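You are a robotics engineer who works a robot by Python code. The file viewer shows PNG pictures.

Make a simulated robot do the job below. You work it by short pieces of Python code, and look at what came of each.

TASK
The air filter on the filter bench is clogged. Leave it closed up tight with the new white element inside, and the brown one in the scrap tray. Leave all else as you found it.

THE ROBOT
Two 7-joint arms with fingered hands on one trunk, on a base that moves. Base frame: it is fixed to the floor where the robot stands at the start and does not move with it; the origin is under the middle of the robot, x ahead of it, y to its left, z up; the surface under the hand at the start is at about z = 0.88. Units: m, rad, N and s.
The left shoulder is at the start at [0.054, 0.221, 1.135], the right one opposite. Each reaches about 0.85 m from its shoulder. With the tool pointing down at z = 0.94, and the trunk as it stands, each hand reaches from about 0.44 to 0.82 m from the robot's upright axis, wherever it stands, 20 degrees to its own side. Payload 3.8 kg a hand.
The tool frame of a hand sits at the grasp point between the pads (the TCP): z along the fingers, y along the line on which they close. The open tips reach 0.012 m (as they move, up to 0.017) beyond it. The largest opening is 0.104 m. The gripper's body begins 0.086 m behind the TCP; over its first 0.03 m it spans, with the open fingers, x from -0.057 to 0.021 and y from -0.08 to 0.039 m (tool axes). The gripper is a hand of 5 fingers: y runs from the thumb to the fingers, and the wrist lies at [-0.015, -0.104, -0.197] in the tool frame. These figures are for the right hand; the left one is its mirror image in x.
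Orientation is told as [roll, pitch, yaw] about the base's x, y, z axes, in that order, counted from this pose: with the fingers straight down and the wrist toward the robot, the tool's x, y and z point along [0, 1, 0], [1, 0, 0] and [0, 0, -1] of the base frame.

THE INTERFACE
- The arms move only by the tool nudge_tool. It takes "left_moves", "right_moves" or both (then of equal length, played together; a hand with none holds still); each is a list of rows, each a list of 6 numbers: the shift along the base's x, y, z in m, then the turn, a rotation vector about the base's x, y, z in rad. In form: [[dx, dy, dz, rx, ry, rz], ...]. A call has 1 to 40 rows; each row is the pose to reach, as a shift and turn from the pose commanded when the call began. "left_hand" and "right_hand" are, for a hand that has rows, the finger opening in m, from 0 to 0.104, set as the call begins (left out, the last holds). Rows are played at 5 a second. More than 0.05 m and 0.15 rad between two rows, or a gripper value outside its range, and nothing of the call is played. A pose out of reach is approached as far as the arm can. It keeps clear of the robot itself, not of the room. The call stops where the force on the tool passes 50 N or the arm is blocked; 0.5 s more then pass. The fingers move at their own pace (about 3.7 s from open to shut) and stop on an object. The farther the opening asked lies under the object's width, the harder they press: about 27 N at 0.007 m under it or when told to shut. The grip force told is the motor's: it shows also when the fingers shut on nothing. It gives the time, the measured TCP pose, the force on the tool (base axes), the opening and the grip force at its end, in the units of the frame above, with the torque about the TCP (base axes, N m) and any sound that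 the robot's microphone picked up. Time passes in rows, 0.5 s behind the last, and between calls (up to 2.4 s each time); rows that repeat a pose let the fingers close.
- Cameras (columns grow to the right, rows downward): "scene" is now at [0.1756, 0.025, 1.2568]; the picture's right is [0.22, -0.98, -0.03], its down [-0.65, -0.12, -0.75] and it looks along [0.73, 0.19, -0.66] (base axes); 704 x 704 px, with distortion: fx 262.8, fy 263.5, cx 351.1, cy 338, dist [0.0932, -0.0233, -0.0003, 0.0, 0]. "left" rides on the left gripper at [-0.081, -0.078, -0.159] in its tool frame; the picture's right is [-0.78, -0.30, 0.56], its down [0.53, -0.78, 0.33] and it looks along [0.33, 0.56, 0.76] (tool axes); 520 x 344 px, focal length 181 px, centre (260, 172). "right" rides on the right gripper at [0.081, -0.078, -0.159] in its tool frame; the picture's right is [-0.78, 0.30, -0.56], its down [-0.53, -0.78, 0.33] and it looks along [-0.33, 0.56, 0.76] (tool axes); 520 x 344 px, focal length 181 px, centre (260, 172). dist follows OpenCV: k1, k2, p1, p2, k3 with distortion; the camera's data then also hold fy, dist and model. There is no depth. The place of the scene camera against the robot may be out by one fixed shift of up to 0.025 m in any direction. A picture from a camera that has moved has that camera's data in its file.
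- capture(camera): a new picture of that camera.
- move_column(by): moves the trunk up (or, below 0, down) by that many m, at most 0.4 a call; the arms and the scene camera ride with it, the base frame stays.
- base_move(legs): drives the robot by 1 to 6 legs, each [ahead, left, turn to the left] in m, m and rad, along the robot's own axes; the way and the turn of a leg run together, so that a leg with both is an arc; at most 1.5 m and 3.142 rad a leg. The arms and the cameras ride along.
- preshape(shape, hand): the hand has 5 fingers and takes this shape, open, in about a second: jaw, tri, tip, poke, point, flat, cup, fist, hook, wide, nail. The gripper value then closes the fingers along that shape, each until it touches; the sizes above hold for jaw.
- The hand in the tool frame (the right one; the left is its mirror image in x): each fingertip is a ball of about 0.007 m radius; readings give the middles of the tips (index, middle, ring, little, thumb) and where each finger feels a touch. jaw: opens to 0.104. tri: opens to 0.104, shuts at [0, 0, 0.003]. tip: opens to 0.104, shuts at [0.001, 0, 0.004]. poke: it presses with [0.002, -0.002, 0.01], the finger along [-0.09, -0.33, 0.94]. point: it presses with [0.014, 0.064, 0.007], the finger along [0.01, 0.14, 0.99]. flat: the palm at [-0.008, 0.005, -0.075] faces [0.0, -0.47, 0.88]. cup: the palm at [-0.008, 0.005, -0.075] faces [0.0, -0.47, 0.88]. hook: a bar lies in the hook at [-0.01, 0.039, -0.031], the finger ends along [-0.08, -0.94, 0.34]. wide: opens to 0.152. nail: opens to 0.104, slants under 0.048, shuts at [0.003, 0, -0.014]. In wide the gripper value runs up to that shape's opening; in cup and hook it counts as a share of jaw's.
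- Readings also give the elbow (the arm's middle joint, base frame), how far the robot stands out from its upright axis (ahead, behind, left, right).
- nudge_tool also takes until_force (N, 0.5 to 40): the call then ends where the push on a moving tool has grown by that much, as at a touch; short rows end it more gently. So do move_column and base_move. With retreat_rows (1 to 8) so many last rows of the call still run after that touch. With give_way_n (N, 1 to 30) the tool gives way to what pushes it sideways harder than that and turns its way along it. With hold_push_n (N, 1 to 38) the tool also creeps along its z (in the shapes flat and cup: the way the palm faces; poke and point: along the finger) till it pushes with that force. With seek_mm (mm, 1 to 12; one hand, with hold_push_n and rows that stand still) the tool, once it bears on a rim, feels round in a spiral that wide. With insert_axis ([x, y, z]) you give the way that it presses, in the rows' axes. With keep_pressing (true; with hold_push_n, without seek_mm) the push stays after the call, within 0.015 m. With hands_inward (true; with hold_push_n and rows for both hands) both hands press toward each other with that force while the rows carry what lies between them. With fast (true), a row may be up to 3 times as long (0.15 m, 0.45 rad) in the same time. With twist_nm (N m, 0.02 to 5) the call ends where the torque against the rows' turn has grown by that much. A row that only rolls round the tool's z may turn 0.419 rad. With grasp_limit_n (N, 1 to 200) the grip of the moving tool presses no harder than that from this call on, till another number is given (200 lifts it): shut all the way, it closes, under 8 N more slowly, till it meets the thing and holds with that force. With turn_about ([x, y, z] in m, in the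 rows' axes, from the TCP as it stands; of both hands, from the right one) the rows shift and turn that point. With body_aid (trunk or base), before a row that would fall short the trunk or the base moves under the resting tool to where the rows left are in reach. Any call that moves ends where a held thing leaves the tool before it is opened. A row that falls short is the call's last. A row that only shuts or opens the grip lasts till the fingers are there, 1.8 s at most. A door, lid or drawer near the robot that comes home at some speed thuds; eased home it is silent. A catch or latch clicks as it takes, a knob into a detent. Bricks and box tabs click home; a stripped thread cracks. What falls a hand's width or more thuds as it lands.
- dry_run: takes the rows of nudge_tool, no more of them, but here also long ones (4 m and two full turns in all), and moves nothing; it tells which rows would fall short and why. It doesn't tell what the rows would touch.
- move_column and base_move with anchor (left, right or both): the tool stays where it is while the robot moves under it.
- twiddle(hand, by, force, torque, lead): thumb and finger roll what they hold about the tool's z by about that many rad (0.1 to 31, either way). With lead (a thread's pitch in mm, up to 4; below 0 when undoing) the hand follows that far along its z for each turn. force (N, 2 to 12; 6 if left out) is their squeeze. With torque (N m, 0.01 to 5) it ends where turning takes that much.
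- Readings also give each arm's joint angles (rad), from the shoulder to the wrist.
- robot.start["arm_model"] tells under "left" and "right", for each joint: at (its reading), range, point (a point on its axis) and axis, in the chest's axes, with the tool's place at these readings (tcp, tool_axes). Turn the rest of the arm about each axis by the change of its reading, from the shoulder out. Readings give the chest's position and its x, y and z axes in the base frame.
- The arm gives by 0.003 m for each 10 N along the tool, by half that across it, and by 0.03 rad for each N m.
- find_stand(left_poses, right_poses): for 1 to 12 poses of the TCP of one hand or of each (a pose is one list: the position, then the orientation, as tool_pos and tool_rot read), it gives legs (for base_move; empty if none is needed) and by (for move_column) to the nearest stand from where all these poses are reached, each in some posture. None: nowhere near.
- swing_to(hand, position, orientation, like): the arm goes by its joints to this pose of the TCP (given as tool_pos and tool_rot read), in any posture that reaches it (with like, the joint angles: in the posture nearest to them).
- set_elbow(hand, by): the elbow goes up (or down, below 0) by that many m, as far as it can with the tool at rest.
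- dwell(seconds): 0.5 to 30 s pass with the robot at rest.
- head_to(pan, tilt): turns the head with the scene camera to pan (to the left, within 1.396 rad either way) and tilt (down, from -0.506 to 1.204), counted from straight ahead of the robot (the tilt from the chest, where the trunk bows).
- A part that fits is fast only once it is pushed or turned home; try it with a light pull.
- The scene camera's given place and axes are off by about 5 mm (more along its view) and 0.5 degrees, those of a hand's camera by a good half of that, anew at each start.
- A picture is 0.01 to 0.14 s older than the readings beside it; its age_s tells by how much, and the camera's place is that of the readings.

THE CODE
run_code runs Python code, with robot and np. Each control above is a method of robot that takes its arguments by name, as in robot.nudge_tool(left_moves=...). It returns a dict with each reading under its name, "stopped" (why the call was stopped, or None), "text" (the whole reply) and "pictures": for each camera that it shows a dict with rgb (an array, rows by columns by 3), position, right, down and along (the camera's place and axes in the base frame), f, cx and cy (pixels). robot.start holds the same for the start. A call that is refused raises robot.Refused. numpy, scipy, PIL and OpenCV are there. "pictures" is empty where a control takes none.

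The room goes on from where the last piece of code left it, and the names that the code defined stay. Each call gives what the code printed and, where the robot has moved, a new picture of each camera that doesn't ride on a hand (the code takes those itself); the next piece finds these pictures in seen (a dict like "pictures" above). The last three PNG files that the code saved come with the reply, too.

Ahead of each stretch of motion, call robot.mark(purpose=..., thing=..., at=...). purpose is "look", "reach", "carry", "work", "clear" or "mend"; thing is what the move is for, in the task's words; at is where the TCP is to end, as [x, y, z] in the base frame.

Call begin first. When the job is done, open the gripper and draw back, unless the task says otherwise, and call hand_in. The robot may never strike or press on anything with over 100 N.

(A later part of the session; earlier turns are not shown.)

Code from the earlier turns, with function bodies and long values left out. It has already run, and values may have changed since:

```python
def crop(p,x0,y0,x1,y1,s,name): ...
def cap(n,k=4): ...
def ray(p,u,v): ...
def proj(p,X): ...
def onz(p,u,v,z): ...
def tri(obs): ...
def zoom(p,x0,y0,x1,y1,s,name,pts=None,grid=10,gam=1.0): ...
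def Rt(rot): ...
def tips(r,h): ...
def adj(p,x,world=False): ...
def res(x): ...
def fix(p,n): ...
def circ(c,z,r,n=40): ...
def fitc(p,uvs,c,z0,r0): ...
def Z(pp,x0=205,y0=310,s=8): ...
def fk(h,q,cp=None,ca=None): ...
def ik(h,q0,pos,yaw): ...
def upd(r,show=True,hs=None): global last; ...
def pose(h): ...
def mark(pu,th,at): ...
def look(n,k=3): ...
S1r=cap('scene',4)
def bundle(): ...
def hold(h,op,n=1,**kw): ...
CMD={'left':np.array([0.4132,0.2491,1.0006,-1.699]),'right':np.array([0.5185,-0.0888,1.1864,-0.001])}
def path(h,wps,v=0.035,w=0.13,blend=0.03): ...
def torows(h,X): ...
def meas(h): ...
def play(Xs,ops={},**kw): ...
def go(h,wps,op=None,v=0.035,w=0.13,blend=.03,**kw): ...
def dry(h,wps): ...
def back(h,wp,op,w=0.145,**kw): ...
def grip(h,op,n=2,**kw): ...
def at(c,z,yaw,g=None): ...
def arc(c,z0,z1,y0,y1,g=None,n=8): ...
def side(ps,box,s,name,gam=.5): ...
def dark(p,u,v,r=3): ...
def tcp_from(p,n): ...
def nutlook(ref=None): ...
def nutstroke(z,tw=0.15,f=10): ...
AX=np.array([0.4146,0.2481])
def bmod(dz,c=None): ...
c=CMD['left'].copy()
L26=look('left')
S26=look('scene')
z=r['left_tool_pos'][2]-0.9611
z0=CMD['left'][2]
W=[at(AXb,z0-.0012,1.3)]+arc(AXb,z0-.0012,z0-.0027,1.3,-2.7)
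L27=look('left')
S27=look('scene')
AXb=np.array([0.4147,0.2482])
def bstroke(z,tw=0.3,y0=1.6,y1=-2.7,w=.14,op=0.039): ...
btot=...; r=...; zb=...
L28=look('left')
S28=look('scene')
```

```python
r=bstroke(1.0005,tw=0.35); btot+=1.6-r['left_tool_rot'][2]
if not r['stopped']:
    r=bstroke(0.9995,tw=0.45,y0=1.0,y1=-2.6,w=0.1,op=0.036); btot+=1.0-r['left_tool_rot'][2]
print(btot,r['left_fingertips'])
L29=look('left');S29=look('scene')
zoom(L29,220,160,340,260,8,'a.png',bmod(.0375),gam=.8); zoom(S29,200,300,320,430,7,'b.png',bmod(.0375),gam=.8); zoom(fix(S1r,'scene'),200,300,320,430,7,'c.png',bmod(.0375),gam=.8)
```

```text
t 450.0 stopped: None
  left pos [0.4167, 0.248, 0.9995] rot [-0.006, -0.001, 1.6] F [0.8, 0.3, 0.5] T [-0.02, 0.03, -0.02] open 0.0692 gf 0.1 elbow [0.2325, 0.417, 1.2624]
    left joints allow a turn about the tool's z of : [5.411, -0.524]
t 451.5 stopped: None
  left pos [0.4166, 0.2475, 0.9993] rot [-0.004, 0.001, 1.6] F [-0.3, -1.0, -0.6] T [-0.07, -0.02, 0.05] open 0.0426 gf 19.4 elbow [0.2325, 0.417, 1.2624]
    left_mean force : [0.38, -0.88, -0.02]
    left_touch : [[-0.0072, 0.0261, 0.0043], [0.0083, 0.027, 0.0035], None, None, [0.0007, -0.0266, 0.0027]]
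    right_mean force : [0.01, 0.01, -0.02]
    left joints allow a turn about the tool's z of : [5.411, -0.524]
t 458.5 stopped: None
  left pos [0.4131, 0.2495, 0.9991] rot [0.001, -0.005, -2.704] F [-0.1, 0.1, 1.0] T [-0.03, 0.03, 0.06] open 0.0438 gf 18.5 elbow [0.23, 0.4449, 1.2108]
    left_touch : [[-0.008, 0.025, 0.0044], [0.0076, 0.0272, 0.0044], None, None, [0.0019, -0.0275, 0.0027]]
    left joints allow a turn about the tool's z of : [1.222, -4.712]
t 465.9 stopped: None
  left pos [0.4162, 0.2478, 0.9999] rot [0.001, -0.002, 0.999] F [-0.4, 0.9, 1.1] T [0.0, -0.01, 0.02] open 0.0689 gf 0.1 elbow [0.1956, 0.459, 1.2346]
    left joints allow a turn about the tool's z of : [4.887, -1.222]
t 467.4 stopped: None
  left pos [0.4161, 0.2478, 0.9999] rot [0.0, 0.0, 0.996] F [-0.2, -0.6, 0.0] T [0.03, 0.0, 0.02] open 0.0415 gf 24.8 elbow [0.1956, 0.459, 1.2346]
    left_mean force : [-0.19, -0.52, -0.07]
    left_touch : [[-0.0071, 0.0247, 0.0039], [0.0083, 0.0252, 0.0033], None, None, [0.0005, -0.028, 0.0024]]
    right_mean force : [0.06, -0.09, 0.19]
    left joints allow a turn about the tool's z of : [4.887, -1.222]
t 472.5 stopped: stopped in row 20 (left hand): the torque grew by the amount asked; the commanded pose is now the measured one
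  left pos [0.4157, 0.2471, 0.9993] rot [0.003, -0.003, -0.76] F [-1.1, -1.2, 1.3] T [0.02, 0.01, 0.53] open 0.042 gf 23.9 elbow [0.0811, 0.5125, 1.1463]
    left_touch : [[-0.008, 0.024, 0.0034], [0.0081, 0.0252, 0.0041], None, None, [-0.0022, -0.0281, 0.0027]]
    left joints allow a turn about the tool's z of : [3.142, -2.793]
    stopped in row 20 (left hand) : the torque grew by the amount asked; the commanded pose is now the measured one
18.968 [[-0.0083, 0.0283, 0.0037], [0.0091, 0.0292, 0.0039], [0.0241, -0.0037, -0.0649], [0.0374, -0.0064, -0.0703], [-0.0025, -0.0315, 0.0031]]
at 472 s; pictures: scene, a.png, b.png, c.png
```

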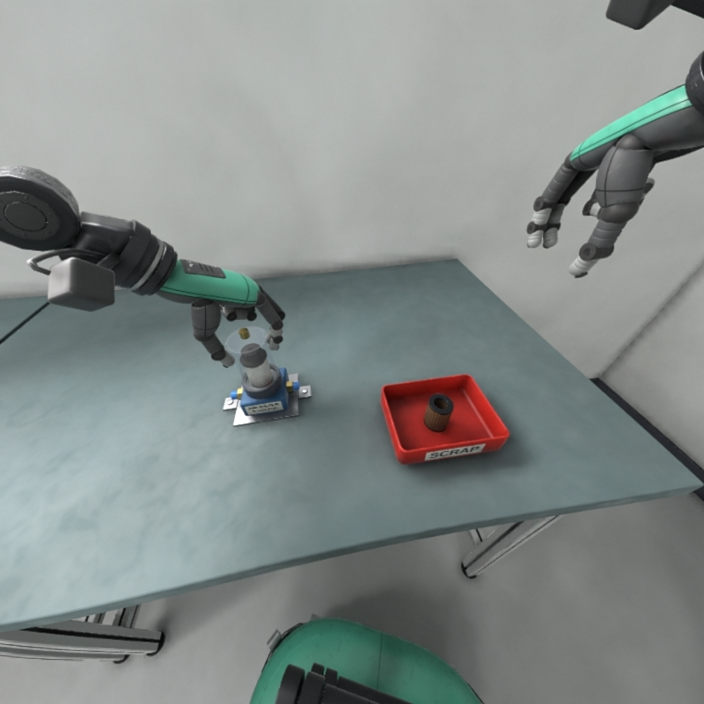

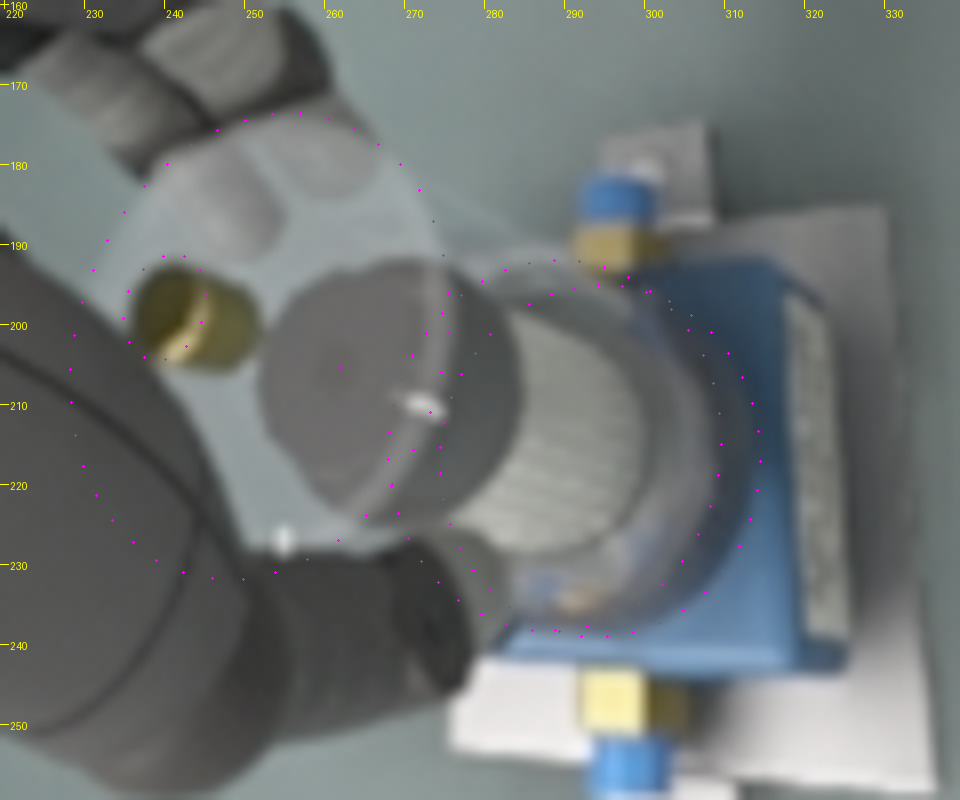

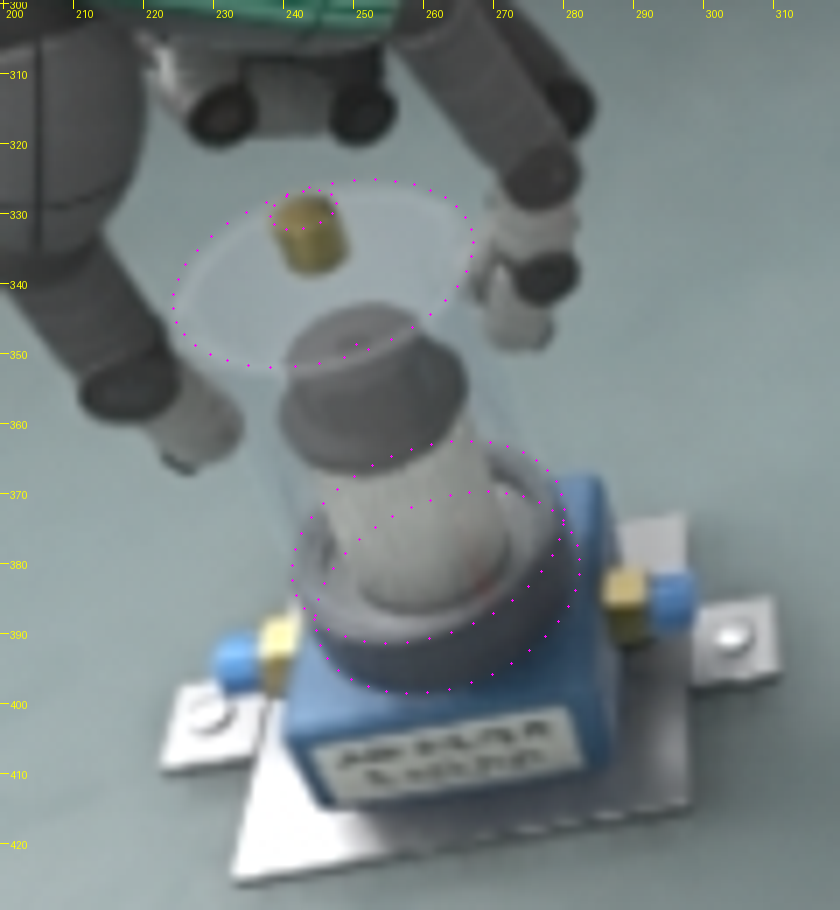

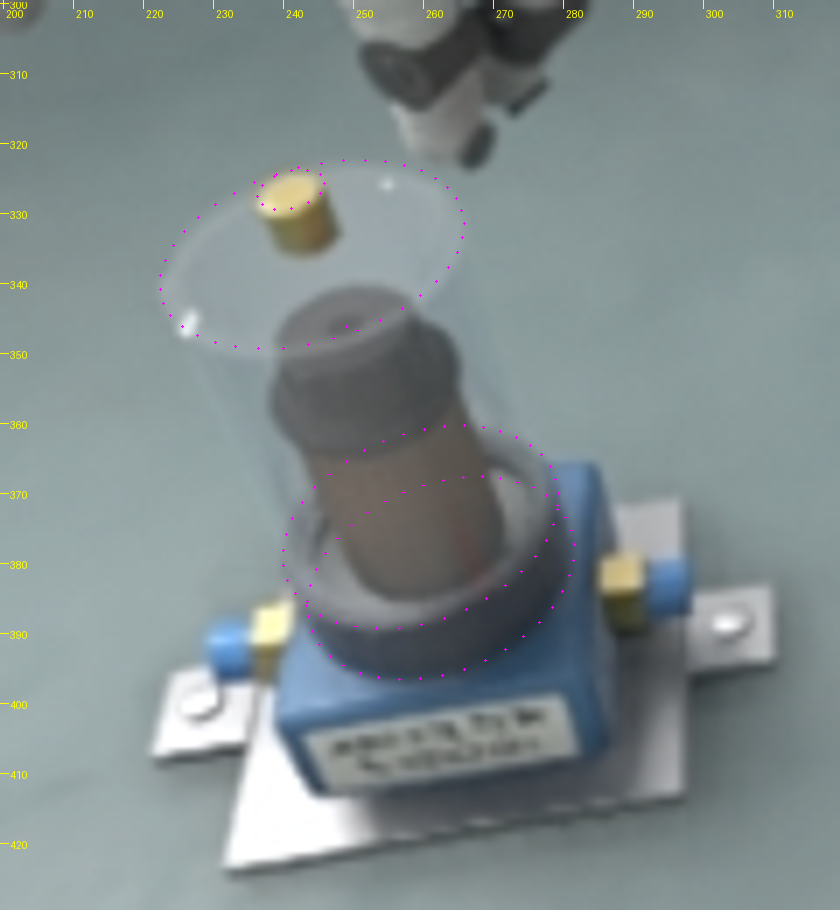

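```python
c=CMD['left'].copy()
r=play({'left':[[*c[:3],c[3]-d] for d in (.025,.05,.075,.1,.12)]},twist_nm=0.17)
print(r['left_fingertips'])
```

```text
t 473.4 stopped: stopped in row 3 (left hand): the torque grew by the amount asked; the commanded pose is now the measured one
  left pos [0.4155, 0.2467, 0.9994] rot [0.001, -0.002, -0.76] F [-1.5, -1.6, 0.6] T [0.01, 0.0, 0.68] open 0.0419 gf 23.3 elbow [0.0811, 0.5125, 1.1463]
    left_touch : [[-0.0075, 0.025, 0.0038], [0.0077, 0.0258, 0.0041], None, None, [-0.0011, -0.0279, 0.0025]]
    left joints allow a turn about the tool's z of : [3.142, -2.793]
    stopped in row 3 (left hand) : the torque grew by the amount asked; the commanded pose is now the measured one
[[-0.0073, 0.029, 0.0042], [0.0091, 0.0292, 0.0039], [0.0241, -0.0037, -0.0649], [0.0374, -0.0064, -0.0703], [-0.0022, -0.0338, 0.0027]]
at 473 s; pictures: scene
```

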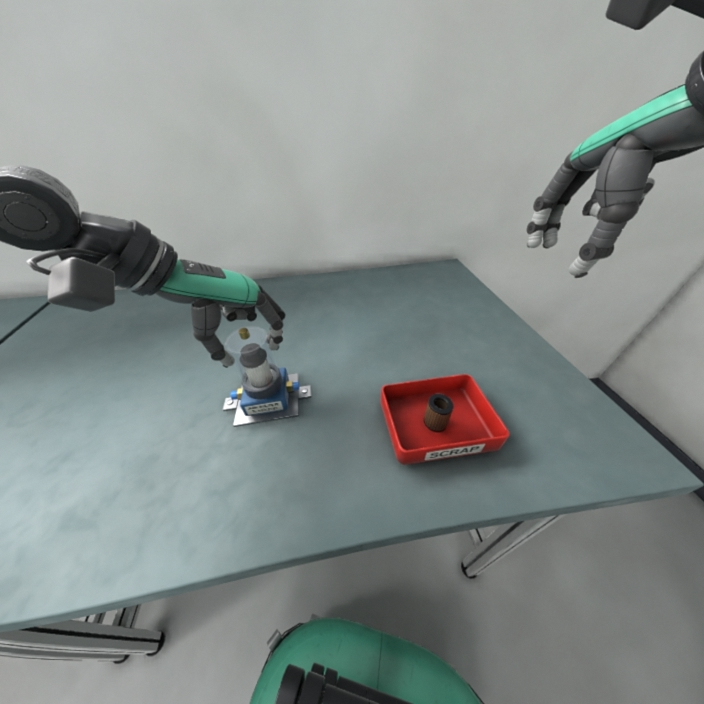

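```python
END=[0.48,0.38,1.15,-0.3]
mark('clear','air filter bowl',END[:3])
r=grip('left',0.072,1); c=CMD['left']
r=go('left',[[c[0],c[1],1.085,c[3]],END],op=0.1,v=0.028,blend=.025)
S30=look('scene',6)
zoom(S30,200,310,320,430,8,'a.png',gam=.8); zoom(S30,370,340,520,470,6,'b.png')
print([onz(S30,*uv,.922) for uv in ((383.5,386),(508,433))])
```

```text
t 474.9 stopped: None
  left pos [0.4141, 0.2478, 0.9988] rot [0.002, -0.002, -0.784] F [-1.4, 0.1, 0.0] T [-0.02, 0.0, -0.04] open 0.0749 gf 0.1 elbow [0.0811, 0.5125, 1.1463]
    left_mean force : [-0.15, -0.83, 0.32]
    right_mean force : [0.16, -0.07, -0.05]
    left joints allow a turn about the tool's z of : [3.142, -2.793]
t 477.6 stopped: None
  left pos [0.4791, 0.3798, 1.1494] rot [0.0, -0.001, -0.328] F [0.6, -1.0, -0.5] T [-0.02, 0.02, 0.02] open 0.098 gf 0.0 elbow [0.1105, 0.5075, 1.1828]
    left joints allow a turn about the tool's z of : [1.571, -2.269]
[array([0.4461, 0.055 , 0.922 ]), array([ 0.4039, -0.1144,  0.922 ])]
at 478 s; pictures: scene, a.png, b.png
```

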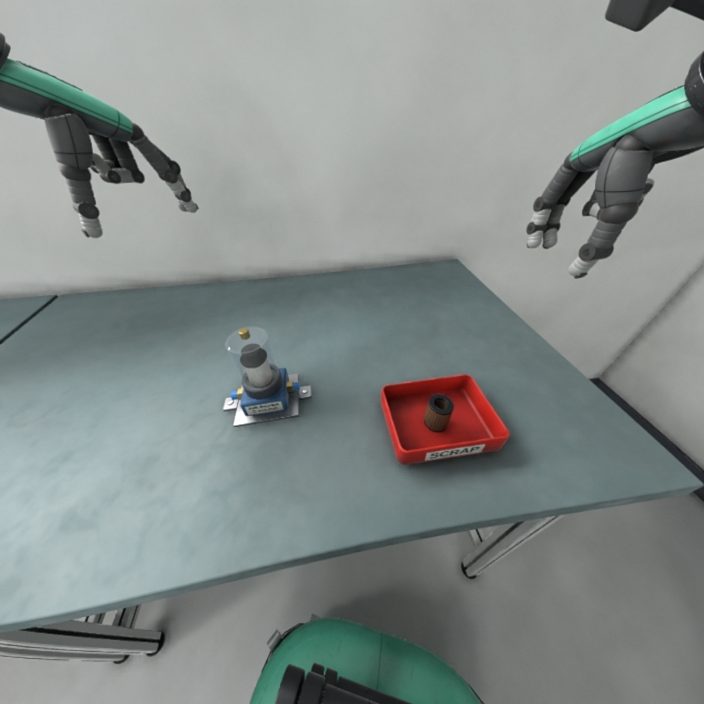

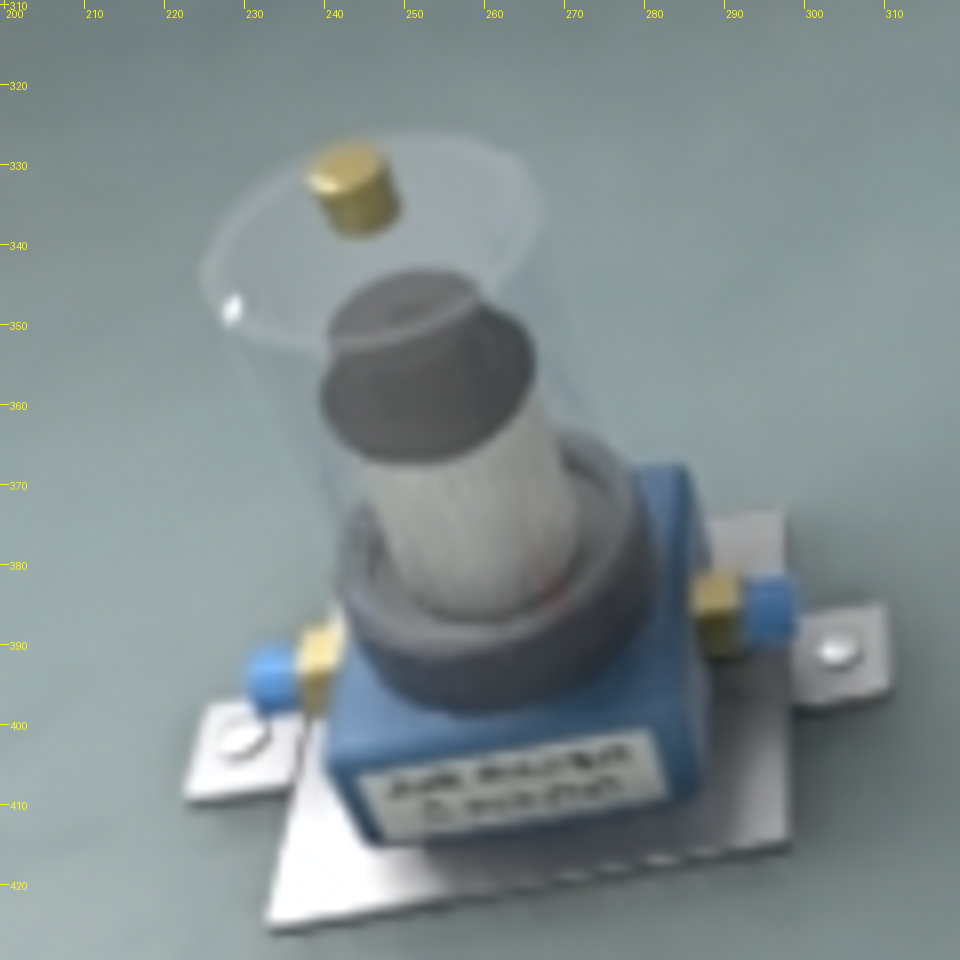

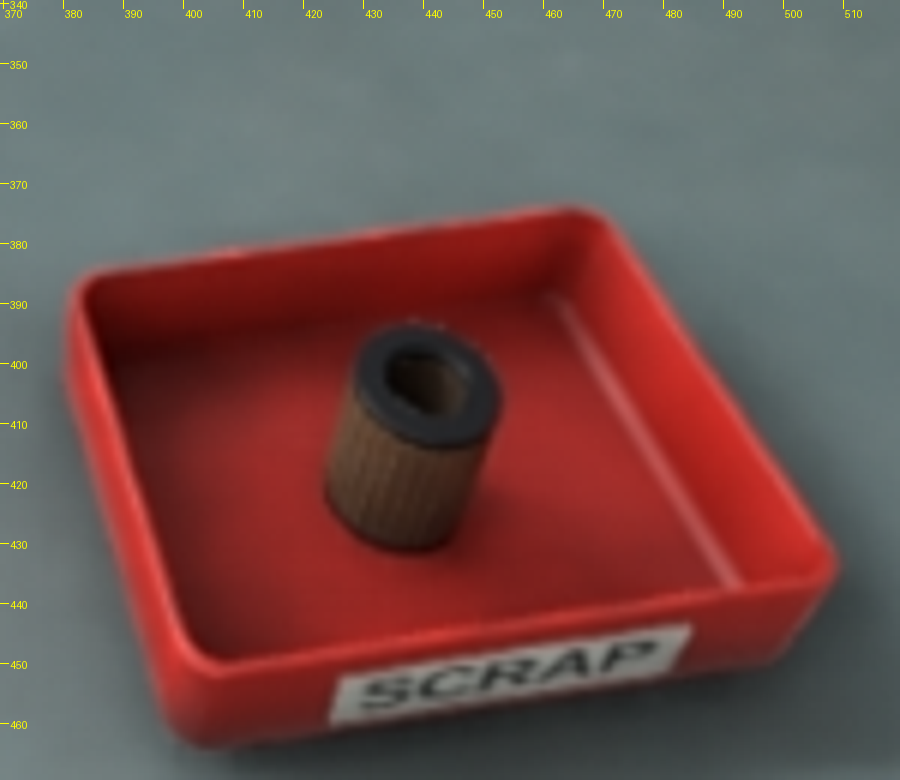

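Request:
hand_in()

```text
Handed in.
```

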